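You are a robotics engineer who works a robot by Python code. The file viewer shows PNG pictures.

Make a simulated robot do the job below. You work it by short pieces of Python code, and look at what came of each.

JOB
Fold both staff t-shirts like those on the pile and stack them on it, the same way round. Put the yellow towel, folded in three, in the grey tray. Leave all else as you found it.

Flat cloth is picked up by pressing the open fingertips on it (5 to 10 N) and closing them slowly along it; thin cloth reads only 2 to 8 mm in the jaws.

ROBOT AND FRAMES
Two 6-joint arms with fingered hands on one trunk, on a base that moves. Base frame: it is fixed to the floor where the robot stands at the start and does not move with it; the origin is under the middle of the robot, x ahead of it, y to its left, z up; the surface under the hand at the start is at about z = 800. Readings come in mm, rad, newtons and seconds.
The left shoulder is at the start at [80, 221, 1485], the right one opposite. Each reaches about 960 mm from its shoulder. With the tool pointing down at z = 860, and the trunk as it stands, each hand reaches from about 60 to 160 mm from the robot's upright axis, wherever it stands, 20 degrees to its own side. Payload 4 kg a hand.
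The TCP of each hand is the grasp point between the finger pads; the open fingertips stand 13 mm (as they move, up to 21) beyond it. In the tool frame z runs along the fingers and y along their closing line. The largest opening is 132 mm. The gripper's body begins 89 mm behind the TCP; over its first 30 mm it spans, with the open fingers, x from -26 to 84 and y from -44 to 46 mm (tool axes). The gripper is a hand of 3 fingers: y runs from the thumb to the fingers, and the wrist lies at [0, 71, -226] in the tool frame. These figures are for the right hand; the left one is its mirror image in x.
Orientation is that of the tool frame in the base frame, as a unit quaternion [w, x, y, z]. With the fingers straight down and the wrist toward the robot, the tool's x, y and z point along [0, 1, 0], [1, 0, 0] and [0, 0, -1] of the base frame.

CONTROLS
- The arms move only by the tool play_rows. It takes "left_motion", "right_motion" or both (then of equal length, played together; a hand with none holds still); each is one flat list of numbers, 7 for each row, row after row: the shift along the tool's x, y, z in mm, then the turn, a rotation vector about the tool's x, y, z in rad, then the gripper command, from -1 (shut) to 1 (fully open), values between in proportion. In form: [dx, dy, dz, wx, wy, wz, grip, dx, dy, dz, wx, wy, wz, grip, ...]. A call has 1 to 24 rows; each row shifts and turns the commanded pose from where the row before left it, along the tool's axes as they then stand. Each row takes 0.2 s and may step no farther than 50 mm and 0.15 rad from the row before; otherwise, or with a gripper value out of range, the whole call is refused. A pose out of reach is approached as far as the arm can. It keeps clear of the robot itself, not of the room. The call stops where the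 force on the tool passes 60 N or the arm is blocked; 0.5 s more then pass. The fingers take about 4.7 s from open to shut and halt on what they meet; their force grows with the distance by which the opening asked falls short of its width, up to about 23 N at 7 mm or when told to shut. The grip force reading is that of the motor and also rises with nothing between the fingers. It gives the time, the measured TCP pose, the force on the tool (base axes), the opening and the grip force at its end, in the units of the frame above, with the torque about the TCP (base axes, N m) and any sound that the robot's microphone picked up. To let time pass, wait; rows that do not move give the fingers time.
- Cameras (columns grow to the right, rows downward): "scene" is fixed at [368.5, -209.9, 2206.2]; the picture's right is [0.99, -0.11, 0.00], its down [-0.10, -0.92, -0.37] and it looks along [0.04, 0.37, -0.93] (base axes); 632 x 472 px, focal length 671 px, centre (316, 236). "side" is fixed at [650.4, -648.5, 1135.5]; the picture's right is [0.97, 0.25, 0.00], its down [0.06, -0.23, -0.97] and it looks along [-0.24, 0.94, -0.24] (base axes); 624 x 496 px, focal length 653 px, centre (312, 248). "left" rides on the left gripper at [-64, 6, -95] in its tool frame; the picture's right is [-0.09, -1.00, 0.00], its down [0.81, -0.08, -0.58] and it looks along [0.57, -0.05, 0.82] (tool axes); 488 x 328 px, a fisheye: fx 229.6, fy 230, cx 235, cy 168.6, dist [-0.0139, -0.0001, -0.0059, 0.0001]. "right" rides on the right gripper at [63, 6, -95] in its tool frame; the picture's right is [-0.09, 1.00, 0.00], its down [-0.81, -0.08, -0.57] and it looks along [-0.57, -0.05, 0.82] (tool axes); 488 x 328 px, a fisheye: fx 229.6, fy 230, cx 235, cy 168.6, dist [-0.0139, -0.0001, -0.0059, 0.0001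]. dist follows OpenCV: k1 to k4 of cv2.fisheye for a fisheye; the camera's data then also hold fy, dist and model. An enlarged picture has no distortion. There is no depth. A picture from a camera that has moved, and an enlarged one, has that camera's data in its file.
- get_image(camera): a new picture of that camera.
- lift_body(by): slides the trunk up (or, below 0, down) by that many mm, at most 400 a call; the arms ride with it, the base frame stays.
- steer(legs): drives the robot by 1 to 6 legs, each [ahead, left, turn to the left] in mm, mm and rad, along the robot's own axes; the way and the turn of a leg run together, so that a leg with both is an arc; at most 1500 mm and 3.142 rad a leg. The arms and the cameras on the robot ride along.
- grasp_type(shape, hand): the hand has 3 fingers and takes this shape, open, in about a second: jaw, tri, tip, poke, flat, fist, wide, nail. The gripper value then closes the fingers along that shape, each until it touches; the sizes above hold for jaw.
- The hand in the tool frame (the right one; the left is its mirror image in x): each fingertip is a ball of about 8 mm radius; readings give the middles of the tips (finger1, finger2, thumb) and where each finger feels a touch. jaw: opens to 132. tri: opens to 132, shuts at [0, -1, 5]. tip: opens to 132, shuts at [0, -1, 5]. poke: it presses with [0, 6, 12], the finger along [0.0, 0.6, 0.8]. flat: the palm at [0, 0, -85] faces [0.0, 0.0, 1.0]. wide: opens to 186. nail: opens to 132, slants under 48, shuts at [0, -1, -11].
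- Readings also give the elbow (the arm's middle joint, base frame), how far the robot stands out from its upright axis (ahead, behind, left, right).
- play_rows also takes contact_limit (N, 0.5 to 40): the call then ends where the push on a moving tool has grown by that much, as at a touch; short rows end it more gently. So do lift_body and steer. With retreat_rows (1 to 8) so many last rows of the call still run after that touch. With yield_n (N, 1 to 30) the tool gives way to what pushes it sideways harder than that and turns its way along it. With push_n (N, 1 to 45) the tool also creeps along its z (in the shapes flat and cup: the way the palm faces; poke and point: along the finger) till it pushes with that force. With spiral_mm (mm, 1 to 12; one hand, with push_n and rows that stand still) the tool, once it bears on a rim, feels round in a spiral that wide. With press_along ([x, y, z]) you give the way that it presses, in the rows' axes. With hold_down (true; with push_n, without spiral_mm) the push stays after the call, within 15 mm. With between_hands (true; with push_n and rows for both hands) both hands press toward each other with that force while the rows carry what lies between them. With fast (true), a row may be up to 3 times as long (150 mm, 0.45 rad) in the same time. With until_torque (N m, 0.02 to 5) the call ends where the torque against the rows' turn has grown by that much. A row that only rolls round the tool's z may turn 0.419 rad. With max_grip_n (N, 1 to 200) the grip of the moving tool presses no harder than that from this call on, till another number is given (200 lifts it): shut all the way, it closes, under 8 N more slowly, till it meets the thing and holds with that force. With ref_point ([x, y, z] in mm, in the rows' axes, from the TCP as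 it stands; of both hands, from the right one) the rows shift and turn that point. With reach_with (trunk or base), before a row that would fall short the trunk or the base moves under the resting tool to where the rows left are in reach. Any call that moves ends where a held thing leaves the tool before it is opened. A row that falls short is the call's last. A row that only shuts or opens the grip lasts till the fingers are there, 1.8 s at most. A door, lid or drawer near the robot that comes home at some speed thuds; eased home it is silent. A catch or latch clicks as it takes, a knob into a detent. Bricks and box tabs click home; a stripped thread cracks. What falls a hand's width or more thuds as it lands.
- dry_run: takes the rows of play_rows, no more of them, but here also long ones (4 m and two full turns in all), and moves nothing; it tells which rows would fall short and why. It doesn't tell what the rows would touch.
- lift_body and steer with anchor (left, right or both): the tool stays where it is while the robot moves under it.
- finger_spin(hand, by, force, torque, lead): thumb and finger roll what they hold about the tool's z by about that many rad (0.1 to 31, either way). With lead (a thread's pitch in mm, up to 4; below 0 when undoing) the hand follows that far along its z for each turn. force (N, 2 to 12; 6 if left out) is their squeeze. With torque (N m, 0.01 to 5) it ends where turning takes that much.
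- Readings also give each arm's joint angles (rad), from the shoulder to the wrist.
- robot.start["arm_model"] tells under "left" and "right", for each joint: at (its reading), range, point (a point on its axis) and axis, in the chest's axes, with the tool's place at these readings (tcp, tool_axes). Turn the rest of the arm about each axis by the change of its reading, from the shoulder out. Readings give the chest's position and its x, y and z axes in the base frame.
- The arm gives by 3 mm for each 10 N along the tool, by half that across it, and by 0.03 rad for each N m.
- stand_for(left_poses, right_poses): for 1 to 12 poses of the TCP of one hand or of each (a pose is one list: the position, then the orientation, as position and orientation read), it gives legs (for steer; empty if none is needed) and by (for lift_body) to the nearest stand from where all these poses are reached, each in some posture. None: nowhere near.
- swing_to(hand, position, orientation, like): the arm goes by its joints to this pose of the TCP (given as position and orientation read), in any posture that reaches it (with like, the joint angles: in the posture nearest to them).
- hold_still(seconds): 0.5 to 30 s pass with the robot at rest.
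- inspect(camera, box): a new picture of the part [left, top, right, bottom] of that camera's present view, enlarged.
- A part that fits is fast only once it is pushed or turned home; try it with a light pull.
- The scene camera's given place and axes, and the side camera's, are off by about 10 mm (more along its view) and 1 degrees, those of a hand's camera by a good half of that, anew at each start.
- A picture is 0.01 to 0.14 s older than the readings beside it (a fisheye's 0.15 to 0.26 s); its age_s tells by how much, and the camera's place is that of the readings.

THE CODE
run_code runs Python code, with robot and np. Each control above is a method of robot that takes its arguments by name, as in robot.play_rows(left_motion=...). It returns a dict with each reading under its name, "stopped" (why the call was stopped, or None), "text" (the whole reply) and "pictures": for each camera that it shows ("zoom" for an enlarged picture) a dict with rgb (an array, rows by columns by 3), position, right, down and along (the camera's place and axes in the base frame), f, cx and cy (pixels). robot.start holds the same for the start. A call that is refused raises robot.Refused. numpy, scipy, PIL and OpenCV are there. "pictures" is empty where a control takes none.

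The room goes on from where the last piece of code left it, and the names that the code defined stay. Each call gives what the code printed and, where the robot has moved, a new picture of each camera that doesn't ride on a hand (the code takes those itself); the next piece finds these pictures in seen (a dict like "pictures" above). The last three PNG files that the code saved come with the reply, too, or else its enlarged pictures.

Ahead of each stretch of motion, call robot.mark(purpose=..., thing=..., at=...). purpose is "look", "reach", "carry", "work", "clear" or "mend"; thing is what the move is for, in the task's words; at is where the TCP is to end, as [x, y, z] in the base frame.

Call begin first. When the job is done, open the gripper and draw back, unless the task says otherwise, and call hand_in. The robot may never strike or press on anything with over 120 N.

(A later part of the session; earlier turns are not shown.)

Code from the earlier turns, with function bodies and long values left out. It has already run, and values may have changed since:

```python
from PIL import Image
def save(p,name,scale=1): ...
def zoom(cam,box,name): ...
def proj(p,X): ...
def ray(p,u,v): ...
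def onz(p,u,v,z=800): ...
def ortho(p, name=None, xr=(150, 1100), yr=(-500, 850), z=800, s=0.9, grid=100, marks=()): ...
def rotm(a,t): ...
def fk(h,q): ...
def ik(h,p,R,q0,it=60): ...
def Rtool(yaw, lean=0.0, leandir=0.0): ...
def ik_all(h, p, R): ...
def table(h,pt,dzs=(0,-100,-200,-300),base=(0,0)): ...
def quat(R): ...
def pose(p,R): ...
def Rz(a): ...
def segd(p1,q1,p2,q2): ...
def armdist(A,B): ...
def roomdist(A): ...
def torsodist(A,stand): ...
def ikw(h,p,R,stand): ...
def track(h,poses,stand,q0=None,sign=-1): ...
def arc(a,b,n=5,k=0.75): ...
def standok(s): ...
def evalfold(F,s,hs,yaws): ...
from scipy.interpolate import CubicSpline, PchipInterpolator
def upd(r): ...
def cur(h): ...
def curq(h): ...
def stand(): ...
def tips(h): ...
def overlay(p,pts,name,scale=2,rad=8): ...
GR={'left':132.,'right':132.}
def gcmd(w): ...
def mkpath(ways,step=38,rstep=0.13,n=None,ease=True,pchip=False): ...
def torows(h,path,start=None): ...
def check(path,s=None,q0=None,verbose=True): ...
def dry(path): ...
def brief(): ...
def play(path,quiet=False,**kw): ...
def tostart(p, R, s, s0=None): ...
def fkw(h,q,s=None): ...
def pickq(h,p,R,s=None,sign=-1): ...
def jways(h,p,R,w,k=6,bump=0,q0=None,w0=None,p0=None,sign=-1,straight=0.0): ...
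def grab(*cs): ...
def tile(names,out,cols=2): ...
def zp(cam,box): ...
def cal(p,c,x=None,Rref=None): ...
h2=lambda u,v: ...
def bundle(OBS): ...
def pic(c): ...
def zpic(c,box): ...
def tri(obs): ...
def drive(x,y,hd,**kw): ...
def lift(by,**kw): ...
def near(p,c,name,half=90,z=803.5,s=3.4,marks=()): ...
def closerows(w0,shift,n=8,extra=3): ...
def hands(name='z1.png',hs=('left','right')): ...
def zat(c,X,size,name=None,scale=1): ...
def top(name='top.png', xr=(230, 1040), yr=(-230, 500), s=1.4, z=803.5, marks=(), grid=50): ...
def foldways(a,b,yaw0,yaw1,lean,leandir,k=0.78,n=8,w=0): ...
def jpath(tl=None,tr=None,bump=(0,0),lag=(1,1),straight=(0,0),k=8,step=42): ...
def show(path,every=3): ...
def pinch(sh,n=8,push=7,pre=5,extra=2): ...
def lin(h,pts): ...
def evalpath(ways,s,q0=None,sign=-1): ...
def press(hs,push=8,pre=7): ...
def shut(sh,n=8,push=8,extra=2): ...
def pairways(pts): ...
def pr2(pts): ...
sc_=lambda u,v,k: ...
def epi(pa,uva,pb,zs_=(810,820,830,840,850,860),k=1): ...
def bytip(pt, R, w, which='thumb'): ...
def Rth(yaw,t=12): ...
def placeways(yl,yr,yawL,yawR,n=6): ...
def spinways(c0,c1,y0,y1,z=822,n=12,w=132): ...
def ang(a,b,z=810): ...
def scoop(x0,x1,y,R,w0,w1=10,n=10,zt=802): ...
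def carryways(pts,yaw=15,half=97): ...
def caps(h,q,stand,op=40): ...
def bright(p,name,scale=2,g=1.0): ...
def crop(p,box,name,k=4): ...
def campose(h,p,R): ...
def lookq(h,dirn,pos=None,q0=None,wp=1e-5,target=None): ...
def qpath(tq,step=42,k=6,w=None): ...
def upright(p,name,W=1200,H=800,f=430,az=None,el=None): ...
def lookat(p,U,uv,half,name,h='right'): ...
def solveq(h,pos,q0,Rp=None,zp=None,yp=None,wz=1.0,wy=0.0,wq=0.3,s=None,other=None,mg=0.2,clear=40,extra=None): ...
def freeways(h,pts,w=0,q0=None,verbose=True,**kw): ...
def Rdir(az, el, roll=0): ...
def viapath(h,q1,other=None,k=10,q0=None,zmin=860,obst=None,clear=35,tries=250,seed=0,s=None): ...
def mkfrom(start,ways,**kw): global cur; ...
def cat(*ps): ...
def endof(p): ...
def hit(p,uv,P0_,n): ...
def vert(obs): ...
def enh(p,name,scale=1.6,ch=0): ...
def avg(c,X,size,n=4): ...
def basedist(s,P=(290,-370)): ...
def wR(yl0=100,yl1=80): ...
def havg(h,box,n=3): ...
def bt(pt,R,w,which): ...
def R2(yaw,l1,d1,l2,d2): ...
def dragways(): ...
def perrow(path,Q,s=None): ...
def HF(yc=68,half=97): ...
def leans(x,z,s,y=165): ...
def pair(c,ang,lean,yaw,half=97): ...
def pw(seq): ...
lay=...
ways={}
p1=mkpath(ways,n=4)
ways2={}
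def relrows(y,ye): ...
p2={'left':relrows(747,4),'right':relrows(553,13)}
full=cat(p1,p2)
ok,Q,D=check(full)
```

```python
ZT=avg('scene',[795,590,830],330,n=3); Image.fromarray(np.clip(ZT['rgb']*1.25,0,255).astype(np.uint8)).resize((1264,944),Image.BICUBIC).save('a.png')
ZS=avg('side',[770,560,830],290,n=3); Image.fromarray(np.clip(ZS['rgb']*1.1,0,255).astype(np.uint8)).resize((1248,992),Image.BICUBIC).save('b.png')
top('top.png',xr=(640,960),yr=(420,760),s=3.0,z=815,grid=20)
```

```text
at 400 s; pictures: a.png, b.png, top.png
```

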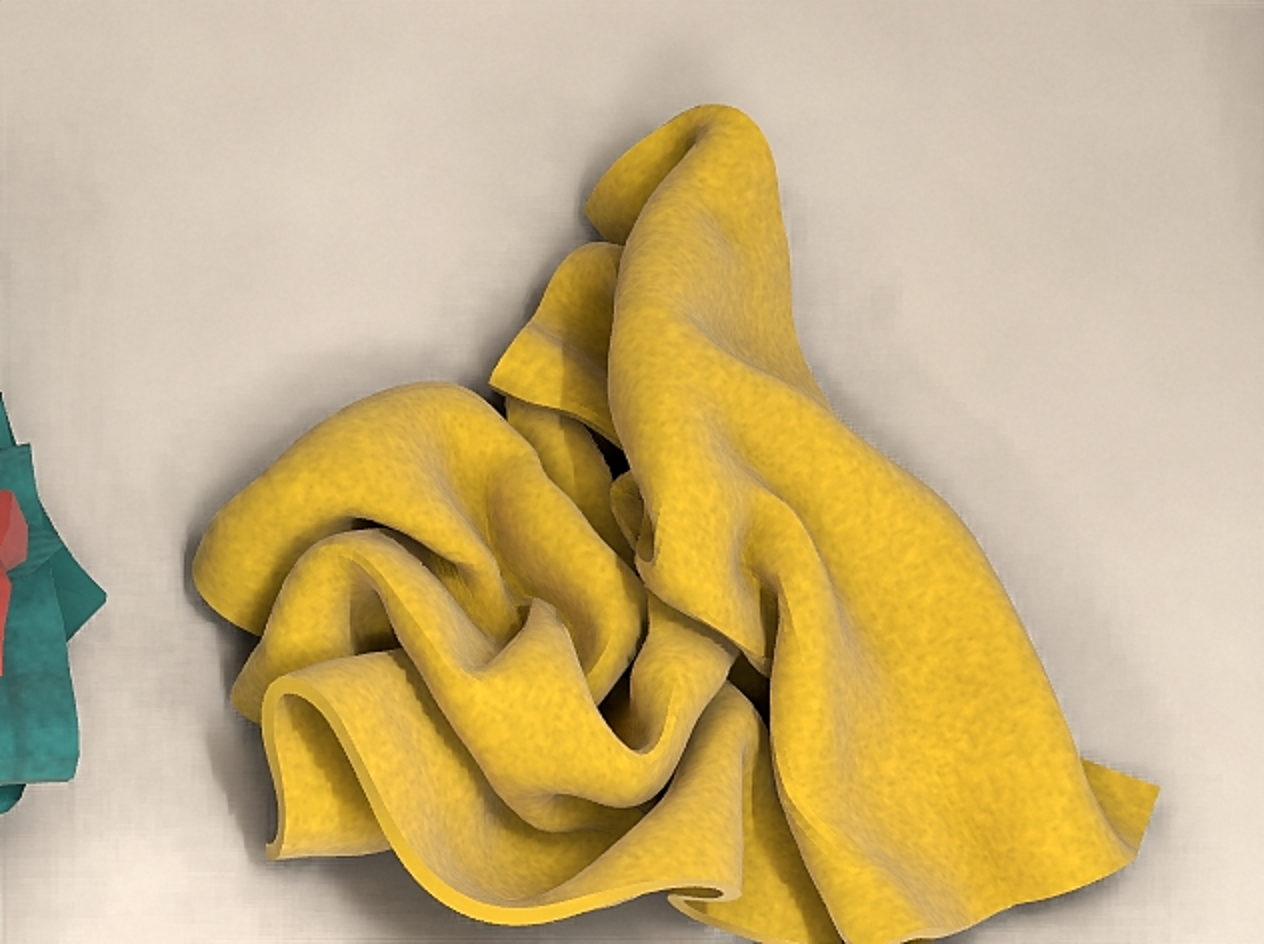

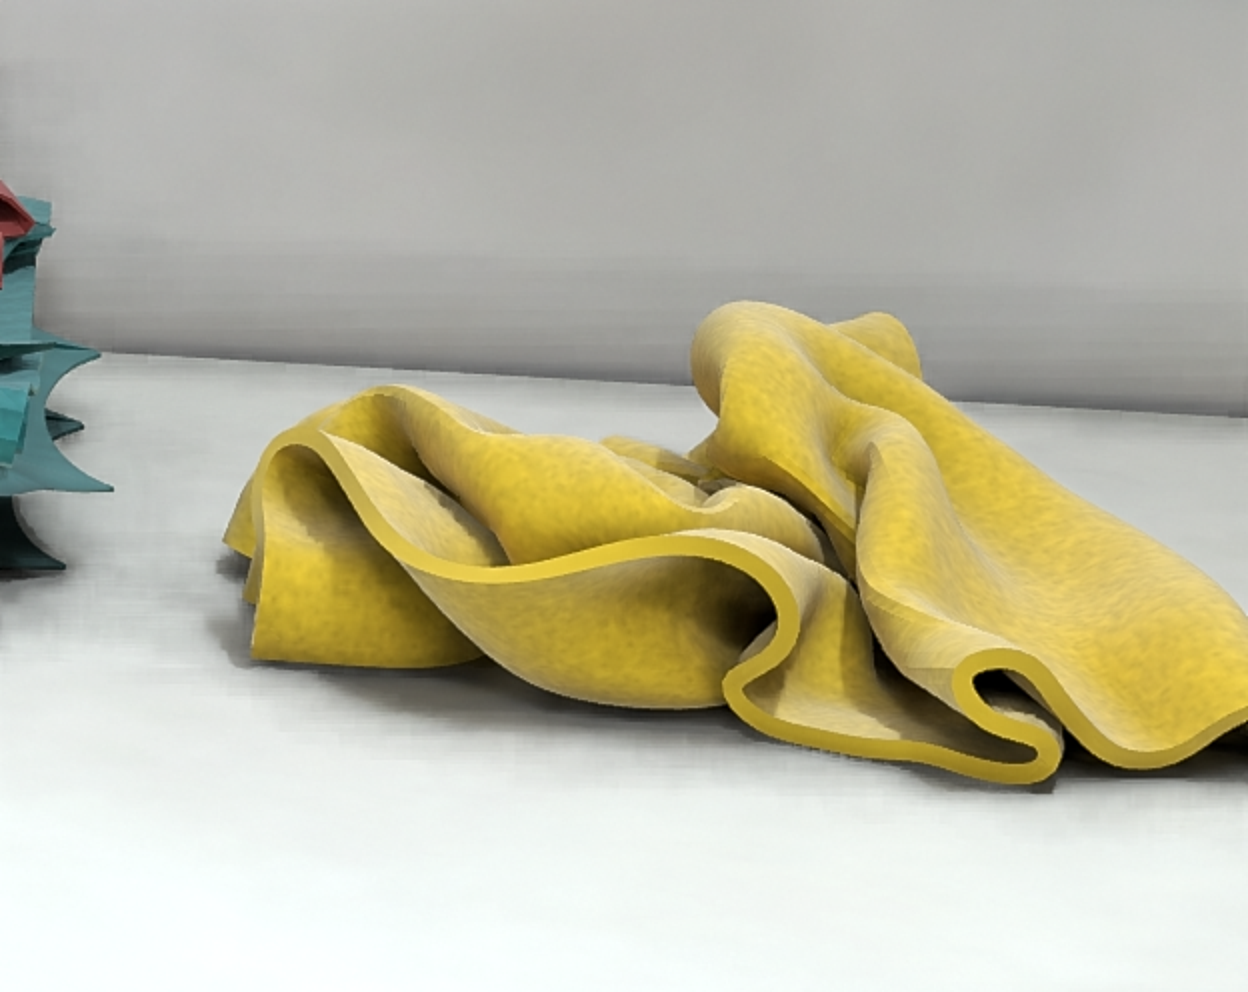

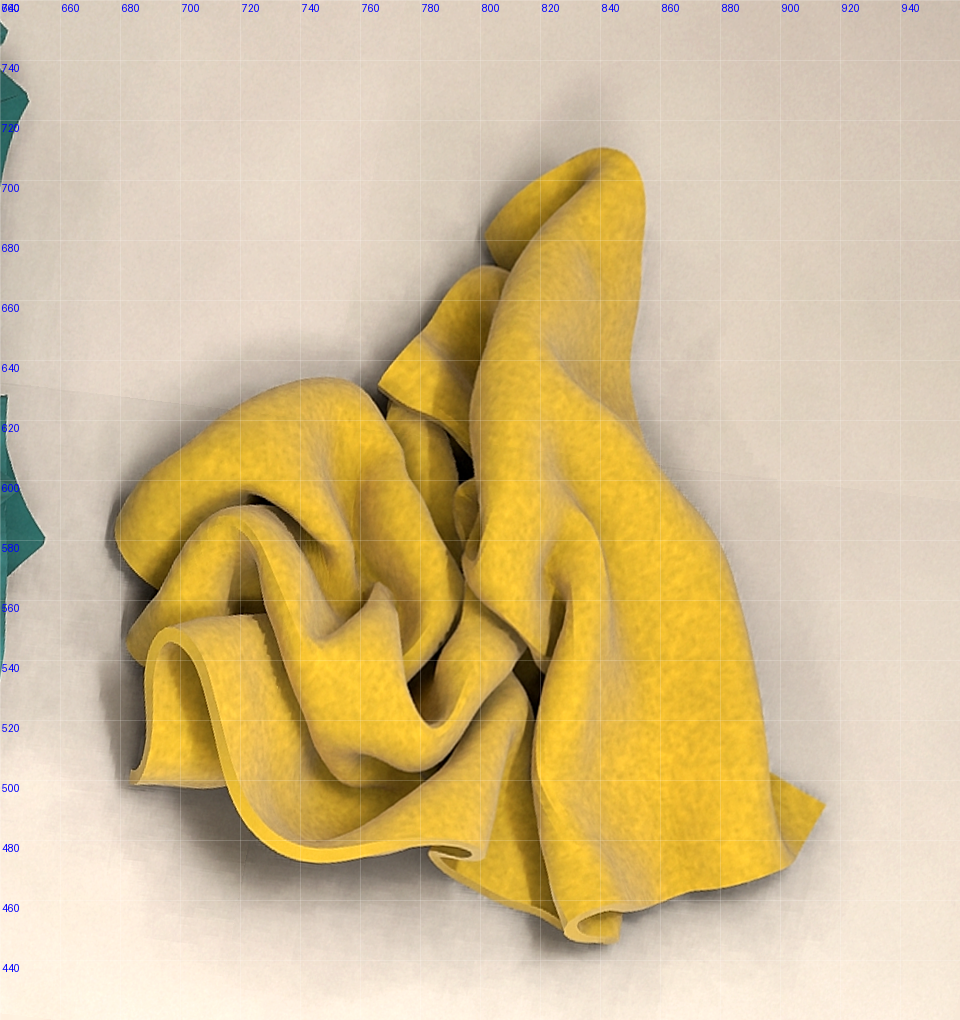

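```python
pts={'A':((268,857),(255,655)),'leg':((268,720),(260,495)),'crest':((295,686),(300,438)),'r1':((375,780),(375,510)),'low':((510,915),(480,573)),'hi':((670,888),(700,545)),'bend':((735,893),(787,610)),'in':((675,902),(735,690))}
for k,(a,b) in pts.items(): print(k,tri([(ZT,(a[0]/2,a[1]/2)),(ZS,(b[0]/2,b[1]/2))]))
def edge(c,ang,lean,yaw,half=180):
    # ang: direction from L to R is ang (deg); c: middle
    n=np.array([np.cos(np.radians(ang)),np.sin(np.radians(ang)),0])
    return {'left':(np.array(c,float)-half*n,Rtool(yaw,lean,yaw),0),'right':(np.array(c,float)+half*n,Rtool(yaw,lean,yaw),0)}
def ew(seq):
    L=[edge(*a) for a in seq]; return {h:[a[h] for a in L] for h in ('left','right')}
res=[]
for bx in (190,205,220):
  for by in (180,230,280):
    for hd in (15,25,35):
      for cz in (1420,1470,1520):
        s=(bx,by,np.radians(hd),cz)
        if not standok(s): continue
        W={'left':[([690,480,850],Rtool(70,45,70),0),([692,540,845],Rtool(70,45,70),0),([620,450,1000],Rtool(65,55,65),0),([560,400,1150],Rtool(60,70,60),0)],
           'right':[([885,450,830],Rtool(70,38,70),0),([893,495,822],Rtool(70,38,70),0),([880,400,1000],Rtool(65,55,65),0),([880,260,1150],Rtool(60,70,60),0)]}
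        e=evalpath(W,s)
        if e: res.append((round(min(e[0]*200,e[1][0],e[1][2]),1),(bx,by,hd,cz),round(e[0],2),np.round(e[1]).tolist()))
res.sort(reverse=True)
for r in res[:8]: print(r)
for ang in (-15,-30,-45):
  res=[]
  for cx,cy in ((560,130),(600,130),(560,180),(600,180)):
    nb=np.array([-np.sin(np.radians(ang)),np.cos(np.radians(ang)),0]); c=np.array([cx,cy,0.]); yaw=ang+70
    W=ew([(c+nb*150+[0,0,1130],ang,65,yaw),(c+nb*20+[0,0,980],ang,50,yaw),(c-nb*135+[0,0,822],ang,40,yaw)])
    for bx in (0,60,120):
      for by in (20,80,140):
        for hd in (0,15):
          for cz in (1470,1520):
            s=(bx,by,np.radians(hd),cz); e=evalpath(W,s)
            if e: res.append((round(min(e[0]*200,e[1][0],e[1][2]),1),(cx,cy),(bx,by,hd,cz),round(e[0],2),np.round(e[1]).tolist()))
  res.sort(reverse=True); print(ang)
  for r in res[:4]: print('  ',r)
```

```text
A (array([687.03171437, 505.6709815 , 801.92429439]), [0.5, 0.5])
leg (array([686.47316946, 528.26209939, 833.73509295]), [0.2, 0.2])
crest (array([693.22143518, 530.16561208, 847.00411715]), [1.4, 1.4])
r1 (array([710.26490111, 506.0221822 , 837.50182052]), [0.9, 0.9])
low (array([733.9959213 , 464.12795435, 836.61712523]), [2.3, 2.3])
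hi (array([775.4458752 , 462.55349523, 845.77429075]), [0.3, 0.3])
bend (array([795.00431791, 465.91268748, 831.97497667]), [0.2, 0.2])
in (array([786.59585193, 475.89902399, 810.35517795]), [0.6, 0.6])
-15
   (np.float64(30.4), (560, 180), (60, 20, 15, 1520), np.float64(0.15), [110.0, 75.0, 123.0])
   (np.float64(28.8), (600, 180), (120, 20, 15, 1520), np.float64(0.14), [107.0, 75.0, 119.0])
   (np.float64(28.3), (600, 180), (60, 20, 15, 1520), np.float64(0.14), [123.0, 75.0, 136.0])
   (np.float64(28.3), (560, 180), (0, 20, 15, 1520), np.float64(0.14), [121.0, 75.0, 143.0])
-30
   (np.float64(54.3), (600, 180), (0, 20, 15, 1520), np.float64(0.27), [169.0, 75.0, 146.0])
   (np.float64(52.5), (600, 180), (60, 20, 15, 1520), np.float64(0.26), [164.0, 75.0, 128.0])
   (np.float64(52.5), (560, 180), (0, 20, 15, 1520), np.float64(0.26), [164.0, 75.0, 133.0])
   (np.float64(49.0), (560, 180), (0, 20, 0, 1520), np.float64(0.24), [188.0, 75.0, 94.0])
-45
   (np.float64(70.6), (600, 180), (0, 20, 15, 1520), np.float64(0.35), [200.0, 75.0, 138.0])
   (np.float64(67.0), (600, 130), (0, 20, 15, 1520), np.float64(0.34), [193.0, 75.0, 144.0])
   (np.float64(66.3), (600, 180), (0, 80, 15, 1520), np.float64(0.33), [188.0, 75.0, 145.0])
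   (np.float64(66.2), (560, 180), (0, 20, 15, 1520), np.float64(0.33), [200.0, 75.0, 131.0])
at 400 s; pictures: none, as the robot has not moved
```

```python
res=[]
for bx in (190,205,220):
  for by in (180,230,280,320):
    for hd in (15,25,35):
      for cz in (1400,1450,1500):
        s=(bx,by,np.radians(hd),cz)
        if not standok(s): continue
        W={'left':[([680,480,850],Rtool(60,45,60),0),([692,540,845],Rtool(60,45,60),0)],
           'right':[([880,450,830],Rtool(60,38,60),0),([896,495,822],Rtool(60,38,60),0)]}
        e=evalpath(W,s)
        if e: res.append((round(min(e[0]*200,e[1][0],e[1][2]),1),(bx,by,hd,cz),round(e[0],2),np.round(e[1]).tolist()))
res.sort(reverse=True)
for r in res[:8]: print(r)
for ang in (0,):
  res=[]
  for cx,cy in ((500,240),(540,240),(580,240),(540,200)):
    nb=np.array([0,1,0.]); c=np.array([cx,cy,0.]); yaw=60
    W=ew([(c+nb*150+[0,0,1130],ang,78,yaw),(c+nb*20+[0,0,980],ang,58,yaw),(c-nb*135+[0,0,822],ang,40,yaw)])
    for bx in (0,60,120):
      for by in (0,50,100,150):
        for hd in (0,15,25):
          for cz in (1450,1500,1550):
            s=(bx,by,np.radians(hd),cz)
            if basedist(s)<70: continue
            e=evalpath(W,s)
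            if e: res.append((round(min(e[0]*200,e[1][0],e[1][2]),1),(cx,cy),(bx,by,hd,cz),round(e[0],2),np.round(e[1]).tolist()))
  res.sort(reverse=True); print(ang)
  for r in res[:12]: print('  ',r)
```

```text
(np.float64(38.4), (205, 180, 35, 1400), np.float64(0.34), [38.0, 78.0, 194.0])
(np.float64(36.3), (190, 180, 35, 1400), np.float64(0.34), [36.0, 78.0, 195.0])
(np.float64(32.6), (220, 230, 25, 1400), np.float64(0.28), [33.0, 78.0, 177.0])
(np.float64(30.5), (205, 230, 25, 1400), np.float64(0.3), [31.0, 78.0, 184.0])
(np.float64(30.1), (205, 230, 35, 1450), np.float64(0.44), [30.0, 78.0, 187.0])
(np.float64(29.1), (190, 230, 35, 1450), np.float64(0.31), [29.0, 78.0, 187.0])
(np.float64(29.0), (190, 230, 25, 1400), np.float64(0.21), [29.0, 78.0, 192.0])
(np.float64(28.6), (190, 280, 35, 1500), np.float64(0.16), [29.0, 78.0, 178.0])
0
   (np.float64(65.5), (540, 240), (60, 50, 25, 1550), np.float64(0.33), [83.0, 74.0, 126.0])
   (np.float64(64.4), (540, 200), (60, 0, 25, 1550), np.float64(0.32), [89.0, 74.0, 128.0])
   (np.float64(58.9), (540, 240), (60, 0, 25, 1550), np.float64(0.29), [112.0, 75.0, 133.0])
   (np.float64(58.3), (580, 240), (120, 50, 25, 1550), np.float64(0.29), [89.0, 74.0, 121.0])
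   (np.float64(55.6), (500, 240), (0, 50, 25, 1550), np.float64(0.28), [78.0, 74.0, 130.0])
   (np.float64(54.2), (580, 240), (120, 0, 25, 1550), np.float64(0.27), [118.0, 75.0, 133.0])
   (np.float64(53.9), (580, 240), (60, 0, 25, 1500), np.float64(0.27), [90.0, 75.0, 133.0])
   (np.float64(51.5), (500, 240), (60, 50, 25, 1550), np.float64(0.26), [96.0, 74.0, 116.0])
   (np.float64(49.0), (540, 200), (0, 0, 25, 1500), np.float64(0.24), [63.0, 74.0, 137.0])
   (np.float64(48.7), (540, 200), (60, 50, 25, 1550), np.float64(0.24), [58.0, 74.0, 117.0])
   (np.float64(47.4), (500, 240), (60, 0, 25, 1550), np.float64(0.24), [125.0, 75.0, 129.0])
   (np.float64(46.4), (500, 240), (0, 100, 25, 1550), np.float64(0.23), [47.0, 74.0, 119.0])
at 400 s; pictures: none, as the robot has not moved
```

```python
SW=(200,220,np.radians(33),1440)
RA=Rdir(74,-44,22); RB=Rtool(62,38,62)
hl=np.array([676,462,905.]); hr=np.array([872,425,885.])
tl=tostart(hl,RA,SW); tr=tostart(hr,RB,SW); print(np.round(tl[0]),np.round(tr[0]))
best=None
for lg in ((1,1),(1.3,0.8),(1.6,0.8)):
  for st in ((0,0),(0.5,0.5),(1,1)):
    p=jpath(tl+(36,),tr+(36,),bump=(20,20),lag=lg,straight=st,step=44); ok,Q,D=check(p,verbose=False)
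    zmin=min(a[0][2] for h in p for a in p[h]); print(lg,st,ok,np.round(D),len(p['left']),round(zmin))
    sc=min(D[0],40)-2*len(p['left'])
    if ok and zmin>985 and (best is None or sc>best[0]): best=(sc,p,D)
p=best[1]; ok,Q,D=check(p); print(perrow(p,Q))
```

```text
[ 505.  344. 1025.] [ 680.  249. 1005.]
(1, 1) (0, 0) True [ -8.  38. 135.] 15 1005
(1, 1) (0.5, 0.5) True [-13.  47. 125.] 13 1005
(1, 1) (1, 1) True [-14.  52. 101.] 13 1005
(1.3, 0.8) (0, 0) True [ 21.  34. 132.] 17 1005
(1.3, 0.8) (0.5, 0.5) True [ 21.  37. 125.] 15 1005
(1.3, 0.8) (1, 1) True [ 21.  40. 102.] 14 1005
(1.6, 0.8) (0, 0) True [ 21.  33. 131.] 17 1005
(1.6, 0.8) (0.5, 0.5) True [ 21.  35. 126.] 16 1005
(1.6, 0.8) (1, 1) True [ 21.  36. 102.] 15 1005
left rows 14 margin 0.18 jump 0.26 bad [] q [-0.76  0.27  1.46 -0.11 -1.48  1.76]
right rows 14 margin 0.15 jump 0.16 bad [] q [ 0.03  0.4   1.27 -0.02 -1.7  -0.53]
clear arm/room/torso [ 21.  40. 102.] at [13  0  4]
[36, 46, 56, 63, 68, 71, 72, 71, 68, 63, 58, 49, 33, 21]
at 400 s; pictures: none, as the robot has not moved
```

```python
hl=np.array([672,464,905.]); hr=np.array([882,425,885.])
tl=tostart(hl,RA,SW); tr=tostart(hr,RB,SW)
p=jpath(tl+(36,),tr+(36,),bump=(20,20),lag=(1.3,0.8),straight=(0.7,0.7),step=44); ok,Q,D=check(p)
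if ok and D.min()>25:
    robot.mark(purpose='reach',thing='yellow towel',at=hl.tolist()); r=play(p,quiet=True)
    if not r['stopped']:
        drive(*SW[:3]); lift(SW[3]-stand()[3])
        PL=pic('left'); PR=pic('right'); UL=upright(PL,'ul.png',W=900,H=800,f=620,az=110,el=-48); UR=upright(PR,'ur.png',W=900,H=800,f=620,az=40,el=-50); tile(['ul.png','ur.png'],'u.png'); hands('h.png')
```

```text
left rows 15 margin 0.18 jump 0.24 bad [] q [-0.76  0.26  1.48 -0.11 -1.48  1.76]
right rows 15 margin 0.17 jump 0.15 bad [] q [ 0.04  0.42  1.23 -0.02 -1.69 -0.54]
clear arm/room/torso [ 28.  38. 116.] at [14  0  3]
left [668.2, 461.1, 1025.3] F [-0.2, -0.7, 0.4] w 36.6 gf 0.1 tipz [1034.  1028.9  997.4]
right [877.2, 421.8, 1005.7] F [1.4, 0.1, -0.8] w 36.2 gf 0.0 tipz [1009.6 1009.8  977.3]
t 406.9 stand [2.0230e+02 2.1720e+02 5.7500e-01 1.5599e+03] stopped None
left [669.8, 461.6, 906.0] F [-0.1, -0.7, 0.2] w 36.6 gf 0.0 tipz [914.7 909.6 878.1]
right [878.6, 422.1, 885.8] F [0.8, -0.4, -0.5] w 36.2 gf 0.0 tipz [889.7 889.9 857.4]
t 408.9 stand [2.0230e+02 2.1720e+02 5.7500e-01 1.4401e+03] stopped None
at 409 s; pictures: scene, side, u.png, h.png
```

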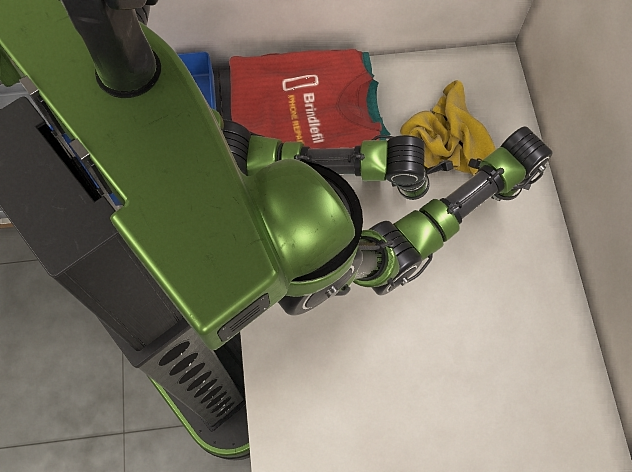

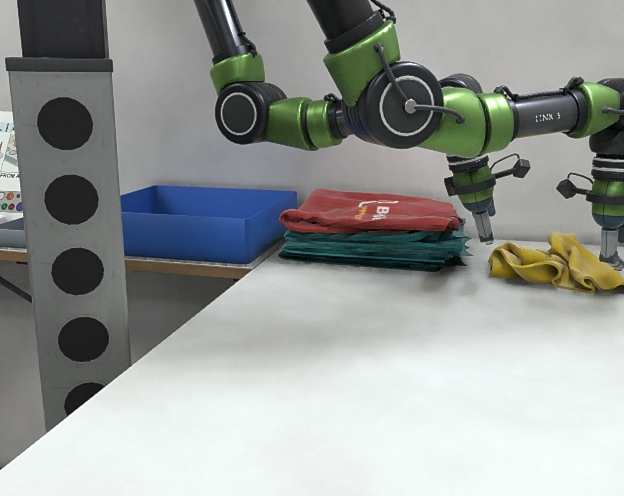

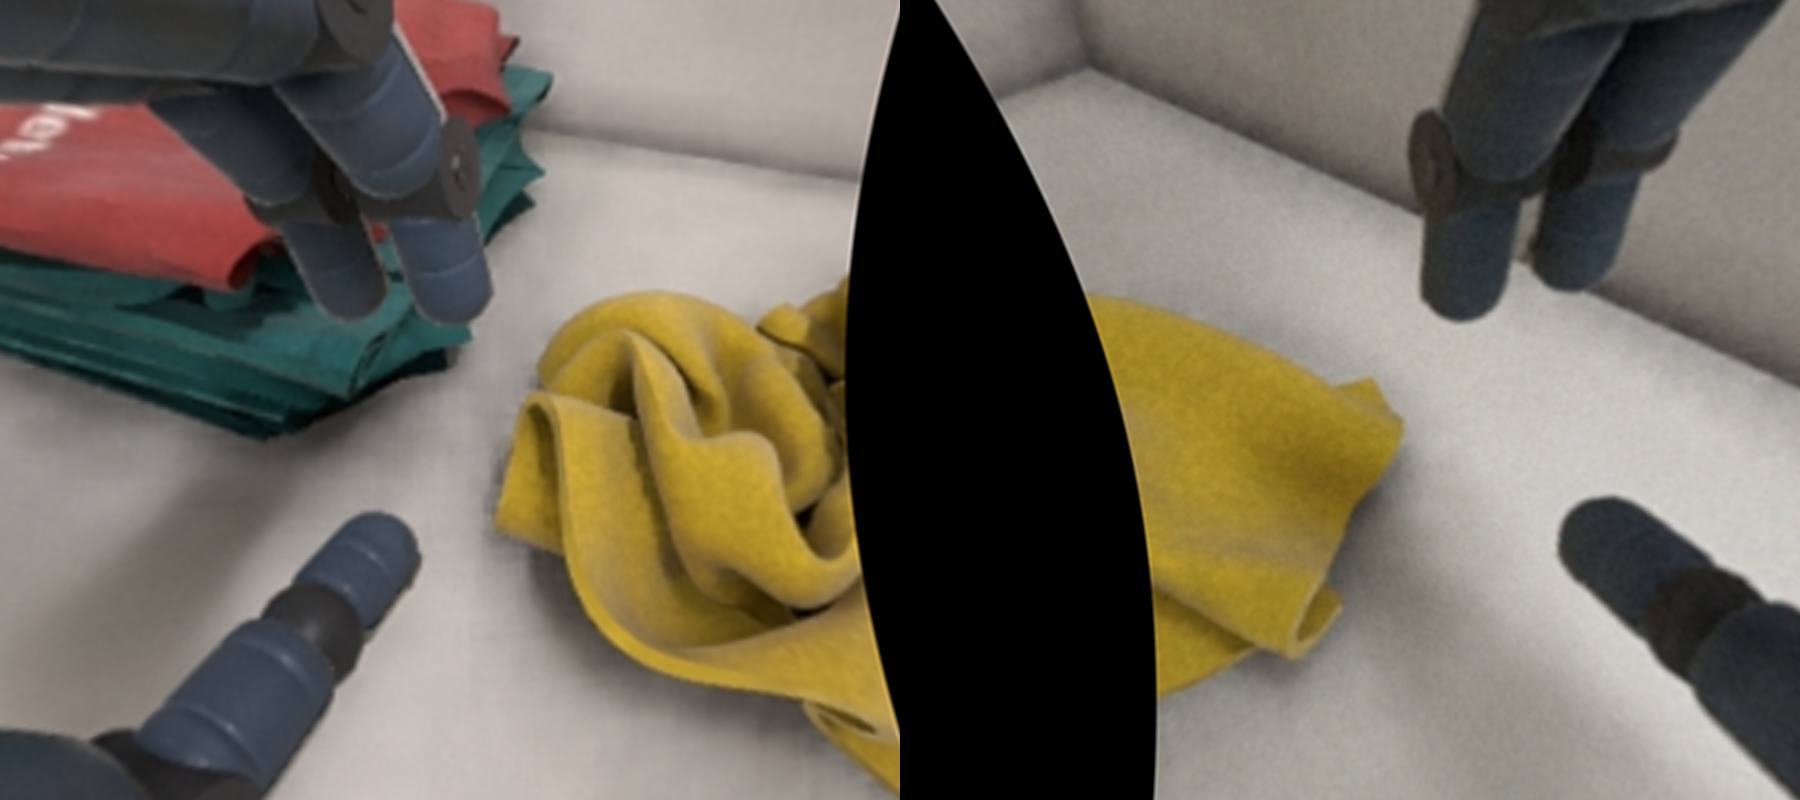

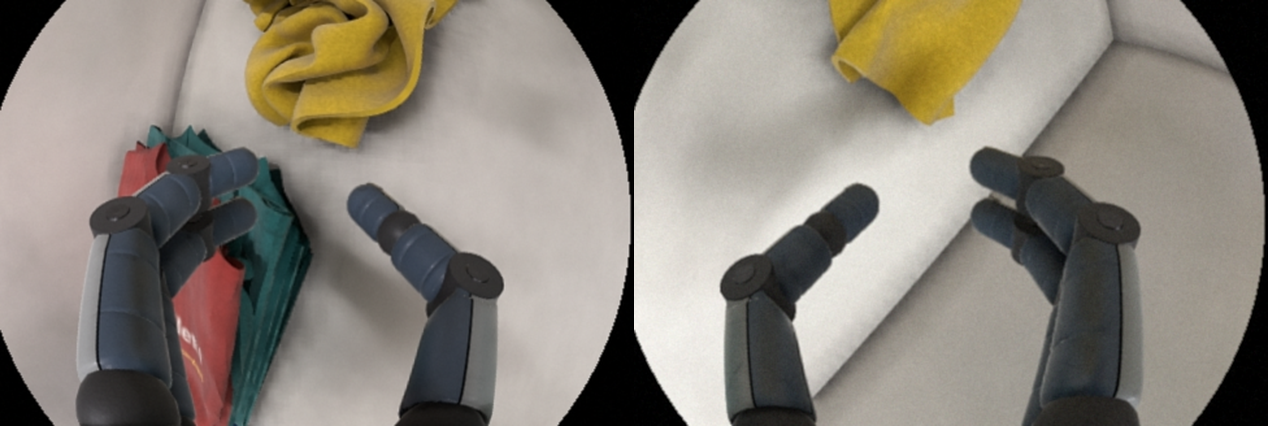

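```python
Z2=havg('right',[140,10,280,120]); Image.fromarray(np.clip(Z2['rgb']*1.3,0,255).astype(np.uint8)).resize((976,976)).save('b.png')
print('tip',tri([(ZT,(1158/2,788/2)),(UR,(1371-900,378))]))
print('ridge end',tri([(ZT,(1132/2,858/2)),(UR,(1403-900,428))]))
print('valley',tri([(ZT,(1015/2,905/2)),(UR,(1352-900,512))]))
print('crest2',tri([(ZT,(845/2,940/2)),(UR,(1292-900,650))]))
Z1=havg('left',[190,50,300,130]); Image.fromarray(np.clip(Z1['rgb']*1.3,0,255).astype(np.uint8)).resize((976,976)).save('a.png')
```

```text
tip (array([919.65178355, 497.57739461, 802.32959375]), [0.3, 0.3])
ridge end (array([905.67906371, 474.06926872, 808.12850901]), [1.0, 1.0])
valley (array([877.28043745, 471.36717079, 794.60844382]), [0.8, 0.8])
crest2 (array([822.78256411, 447.26748276, 832.52818265]), [3.6, 3.6])
at 409 s; pictures: b.png, a.png
```

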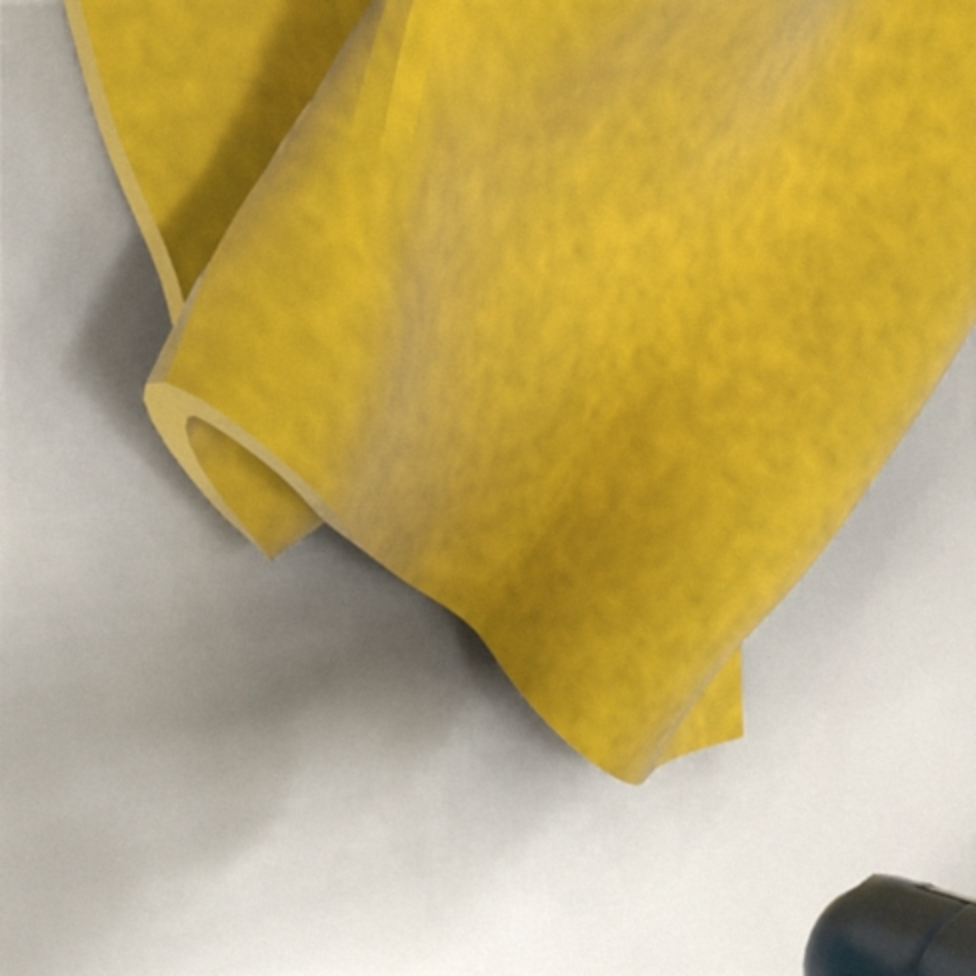

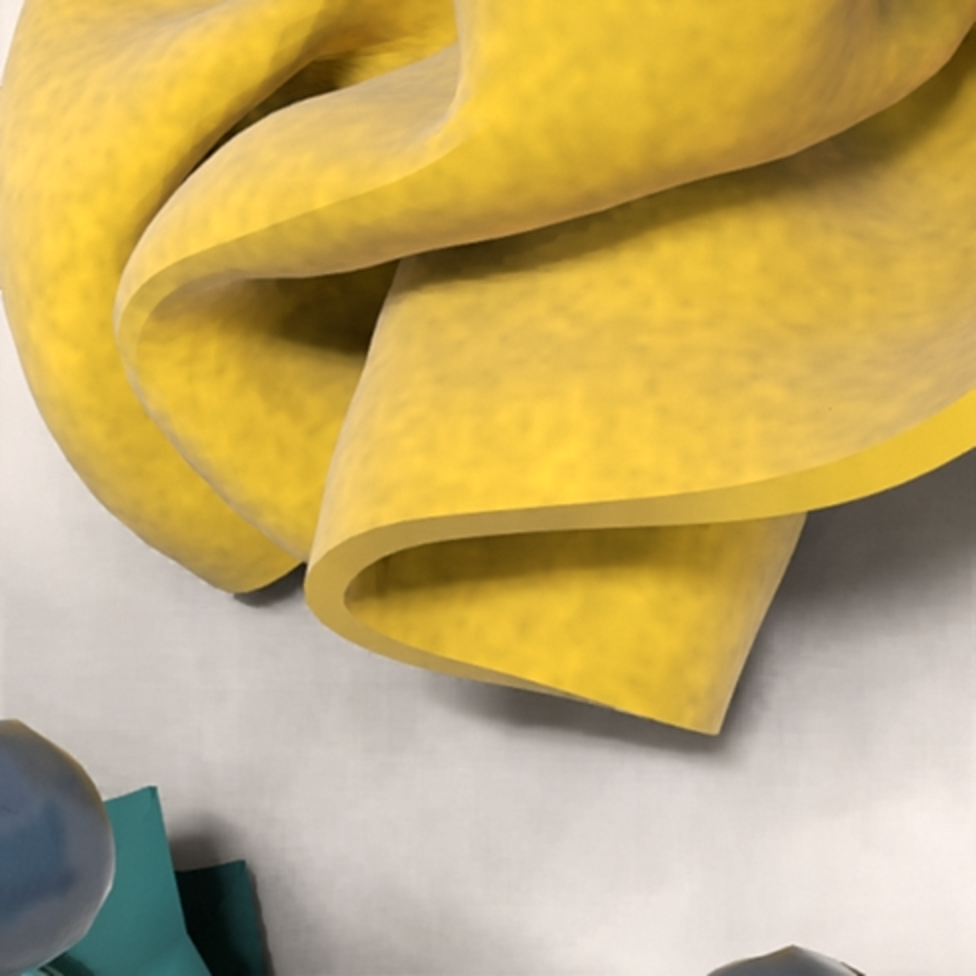

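```python
RRp=Rtool(-85,6,50); RL0=Rtool(60,42,60)
fr=bt([886,480,808],RRp,20,'f'); print(np.round(fr[0]))
wl=[bt([684,490,872],Rtool(66,44,66),38,'thumb'),bt([693,512,848],RL0,38,'thumb'),bt([694,514,826],RL0,38,'thumb'),bt([694,514,808],RL0,38,'thumb')]
wr=[([884,440,895],Rtool(15,28,55),30),([886,470,885],Rtool(-35,18,50),24),(fr[0]+[0,0,35],Rtool(-80,8,50),20),fr]
p1=mkpath({'left':wl,'right':wr},step=30,pchip=True); ok,Q,D=check(p1)
dl=[bt([694-14*t,514-54*t,803],Rtool(60-8*t,l,60-8*t),38-16*t,'thumb') for t,l in ((0.3,40),(0.65,26),(1,2))]
p2=mkfrom(endof(p1),{'left':dl,'right':[fr]*3},step=14); full=cat(p1,p2); ok,Q,D=check(full); print(perrow(full,Q))
```

```text
[884. 497. 822.]
left rows 22 margin 0.31 jump 0.09 bad [] q [-0.58  0.35  1.18 -0.03 -1.52  1.05]
right rows 22 margin 0.16 jump 0.14 bad [] q [-0.03  0.74  0.5   0.81 -0.92  1.65]
clear arm/room/torso [ 32.  52. 180.] at [ 0 21  0]
left rows 31 margin 0.24 jump 0.16 bad [] q [-0.44  0.71  0.56  0.45 -1.76  0.74]
right rows 31 margin 0.16 jump 0.14 bad [] q [-0.03  0.74  0.5   0.81 -0.92  1.65]
clear arm/room/torso [ 32.  52. 180.] at [ 0 21  0]
[32, 37, 42, 48, 53, 58, 62, 66, 66, 67, 69, 71, 74, 77, 79, 81, 79, 75, 71, 69, 69, 71, 70, 69, 68, 67, 69, 71, 75, 79, 77]
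at 409 s; pictures: none, as the robot has not moved
```

```python
robot.mark(purpose='reach',thing='yellow towel',at=np.round(wl[-1][0]).tolist()); r=play(p1,quiet=True)
pa_l=[float(v) for v in RL0.T@np.array([0,0,-1.])]
upd(robot.play_rows(left_motion=[0,0,0,0,0,0,gcmd(GR['left'])]*4,push_n=4,press_along=pa_l)); brief()
print({h:np.round(tips(h)).tolist() for h in ('left','right')}); hands('h.png'); save(zat('side',[720,500,830],200),'a.png',1.5)
```

```text
left [702.0, 529.7, 834.7] F [0.5, -0.1, 1.3] w 39.5 gf 0.0 tipz [841.3 841.2 806. ]
right [884.3, 497.2, 821.7] F [-0.3, -0.2, -0.6] w 20.0 gf 0.1 tipz [807.  806.5 811. ]
t 416.2 stand [2.0230e+02 2.1720e+02 5.7500e-01 1.4402e+03] stopped None
{'left': [[724.0, 544.0, 849.0], [704.0, 555.0, 849.0], [693.0, 514.0, 814.0]], 'right': [[898.0, 481.0, 815.0], [873.0, 479.0, 814.0], [883.0, 516.0, 819.0]]}
at 416 s; pictures: scene, side, h.png, a.png
```

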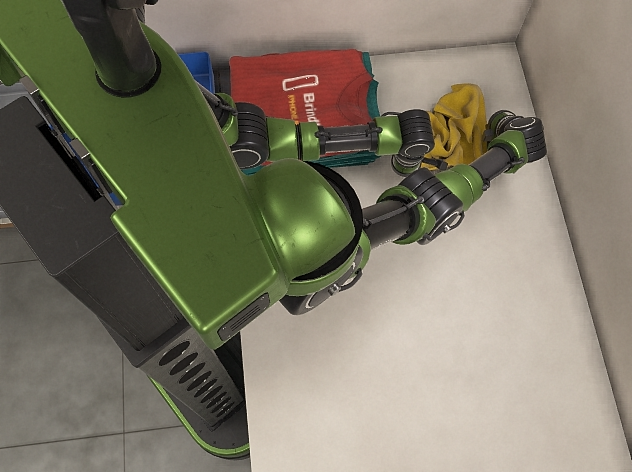

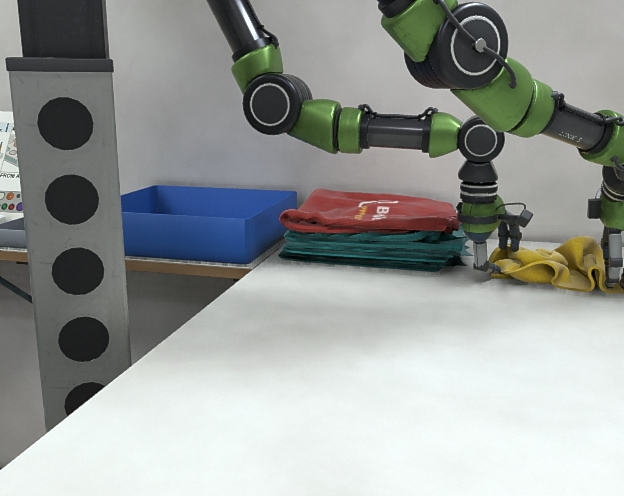

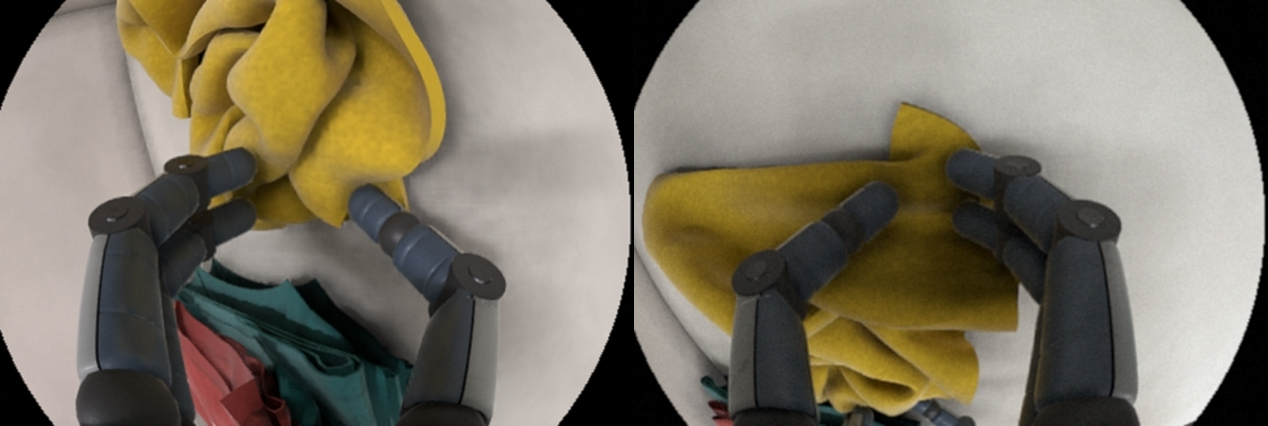

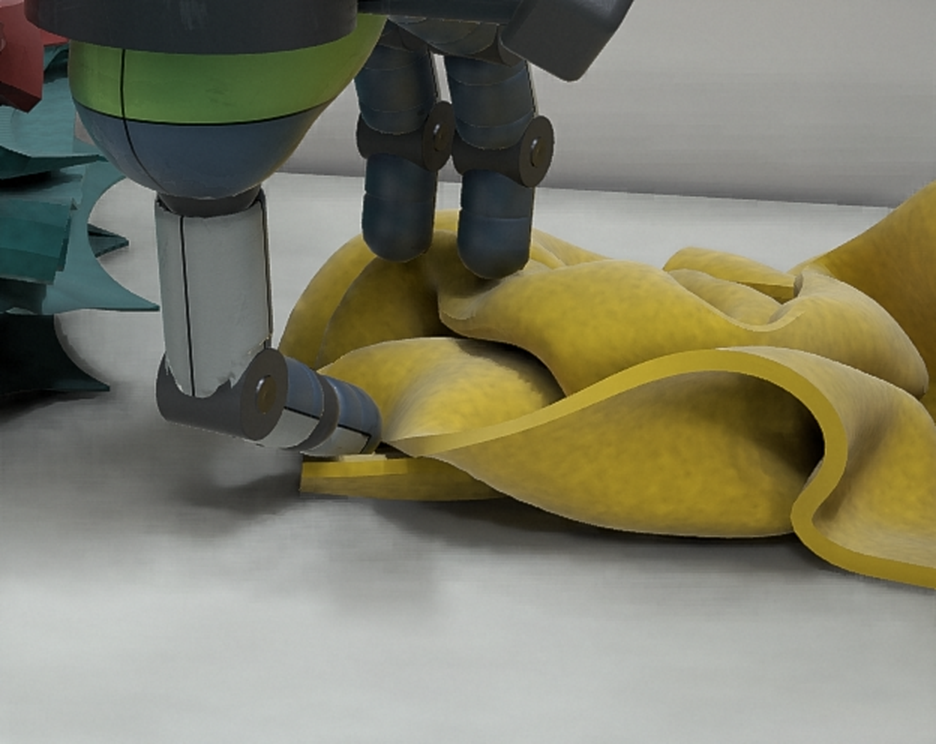

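```python
Z1=havg('left',[215,90,355,210]); Image.fromarray(np.clip(Z1['rgb']*1.3,0,255).astype(np.uint8)).resize((976,976)).save('b.png')
PL=pic('left'); near(PL,[700,515],'c.png',half=50,z=807,s=8); save(zat('side',[700,505,815],90),'a.png',1.5)
```

```text
at 416 s; pictures: b.png, c.png, a.png
```

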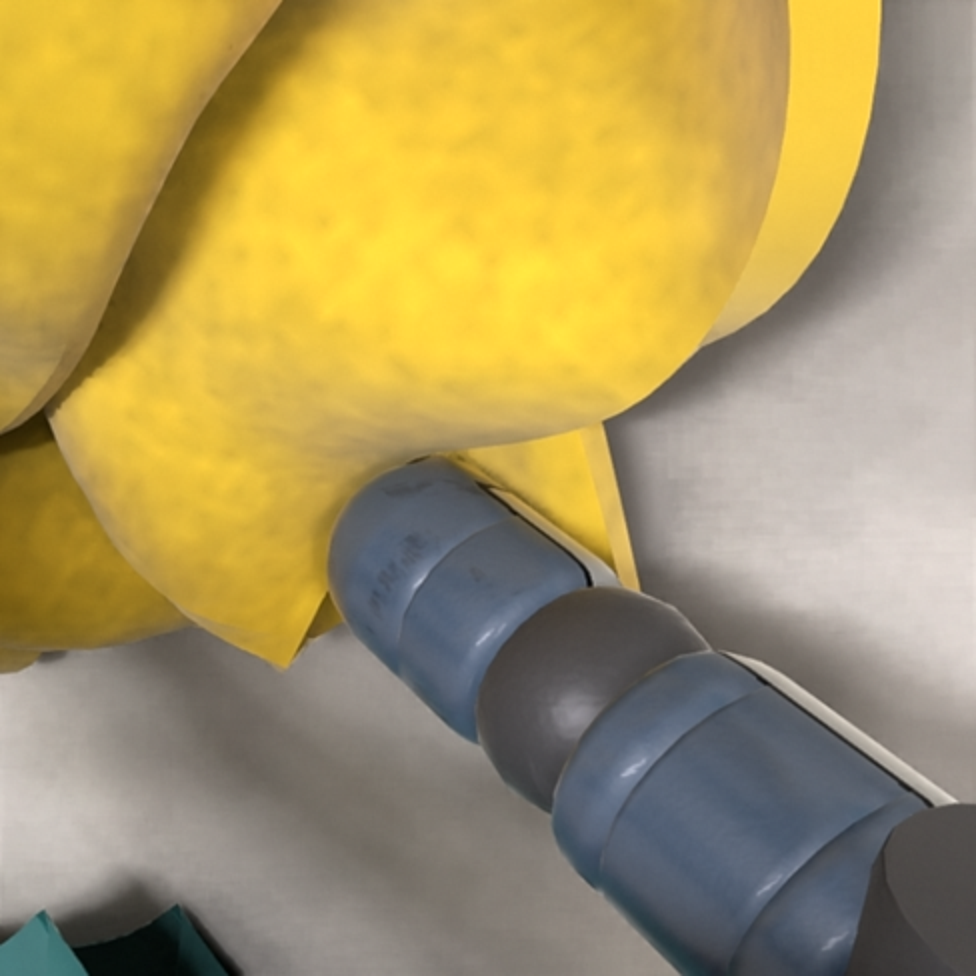

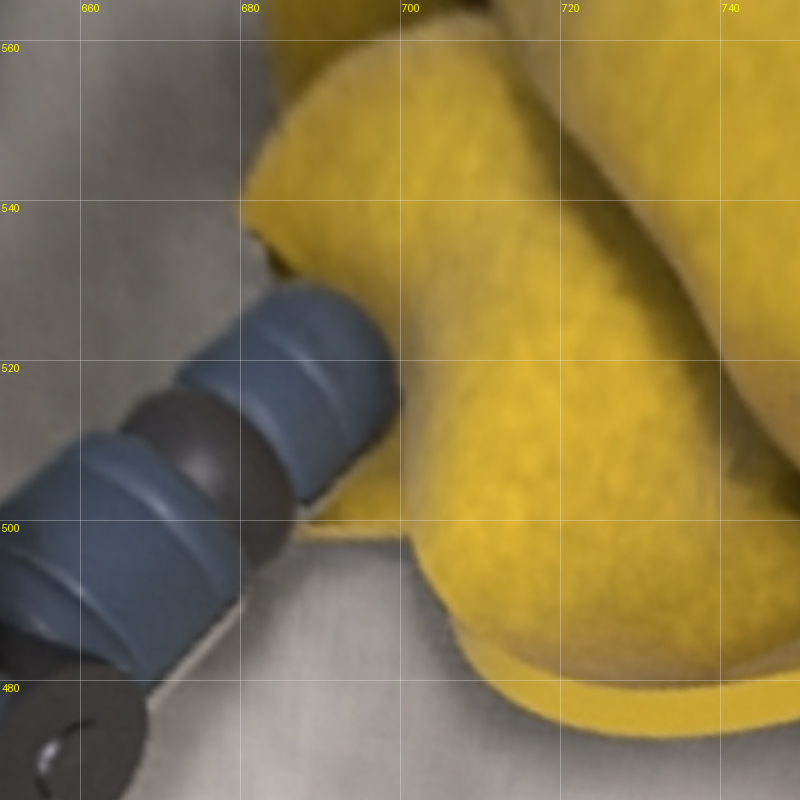

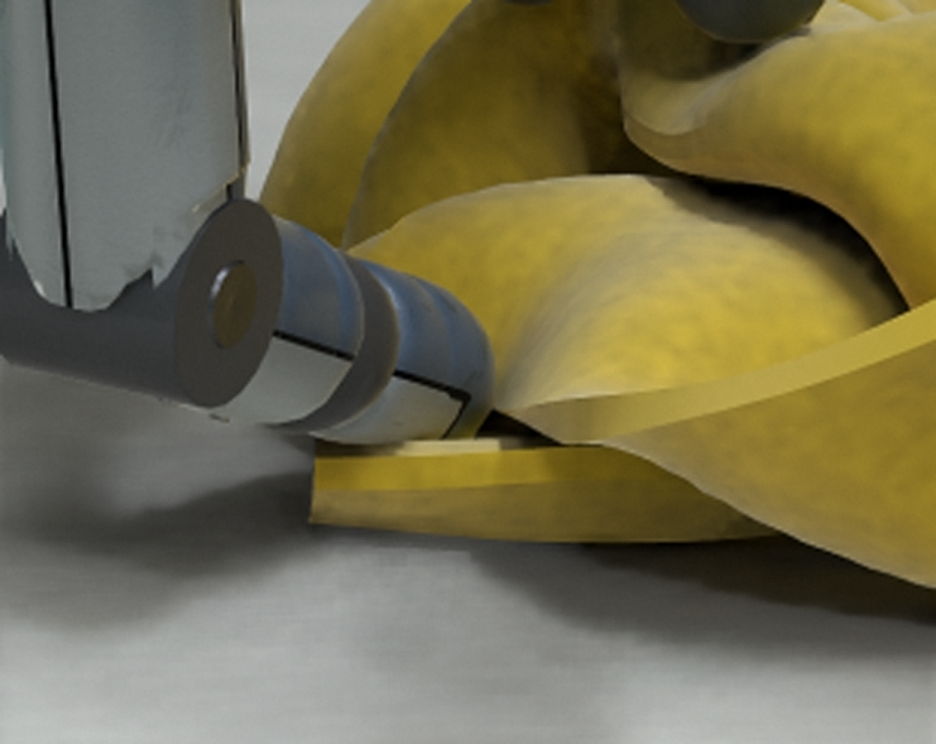

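```python
dl=[bt([693-42*t,514-54*t,806],Rtool(60-10*t,l,60-10*t),38-16*t,'thumb') for t,l in ((0.3,42),(0.65,36),(1,20))]
p2=mkpath({'left':dl},step=12); ok,Q,D=check(p2)
robot.mark(purpose='work',thing='yellow towel',at=np.round(dl[-1][0]).tolist())
upd(robot.play_rows(left_motion=[0,0,0,0,0,0,gcmd(38)]*2+torows('left',p2['left']),push_n=4,press_along=pa_l)); GR['left']=22; brief()
print(np.round(tips('left'))); hands('h.png'); PL=pic('left'); near(PL,[680,490],'c.png',half=70,z=807,s=6); save(zat('side',[700,490,825],200),'a.png',1.5)
```

```text
left rows 8 margin 0.21 jump 0.09 bad [] q [-0.53  0.36  1.2   0.26 -1.79  0.86]
clear arm/room/torso [ 72.  52. 198.] at [0 0 3]
left [662.3, 472.3, 818.7] F [1.4, 2.2, 4.6] w 21.8 gf 0.0 tipz [812.2 812.  802.3]
right [883.9, 497.1, 821.6] F [-0.1, -0.4, -0.2] w 19.6 gf 0.0 tipz [806.9 806.4 810.9]
t 418.9 stand [2.0230e+02 2.1720e+02 5.7500e-01 1.4402e+03] stopped None
[[684. 479. 820.]
 [665. 495. 820.]
 [652. 461. 810.]]
at 419 s; pictures: scene, side, h.png, c.png, a.png
```

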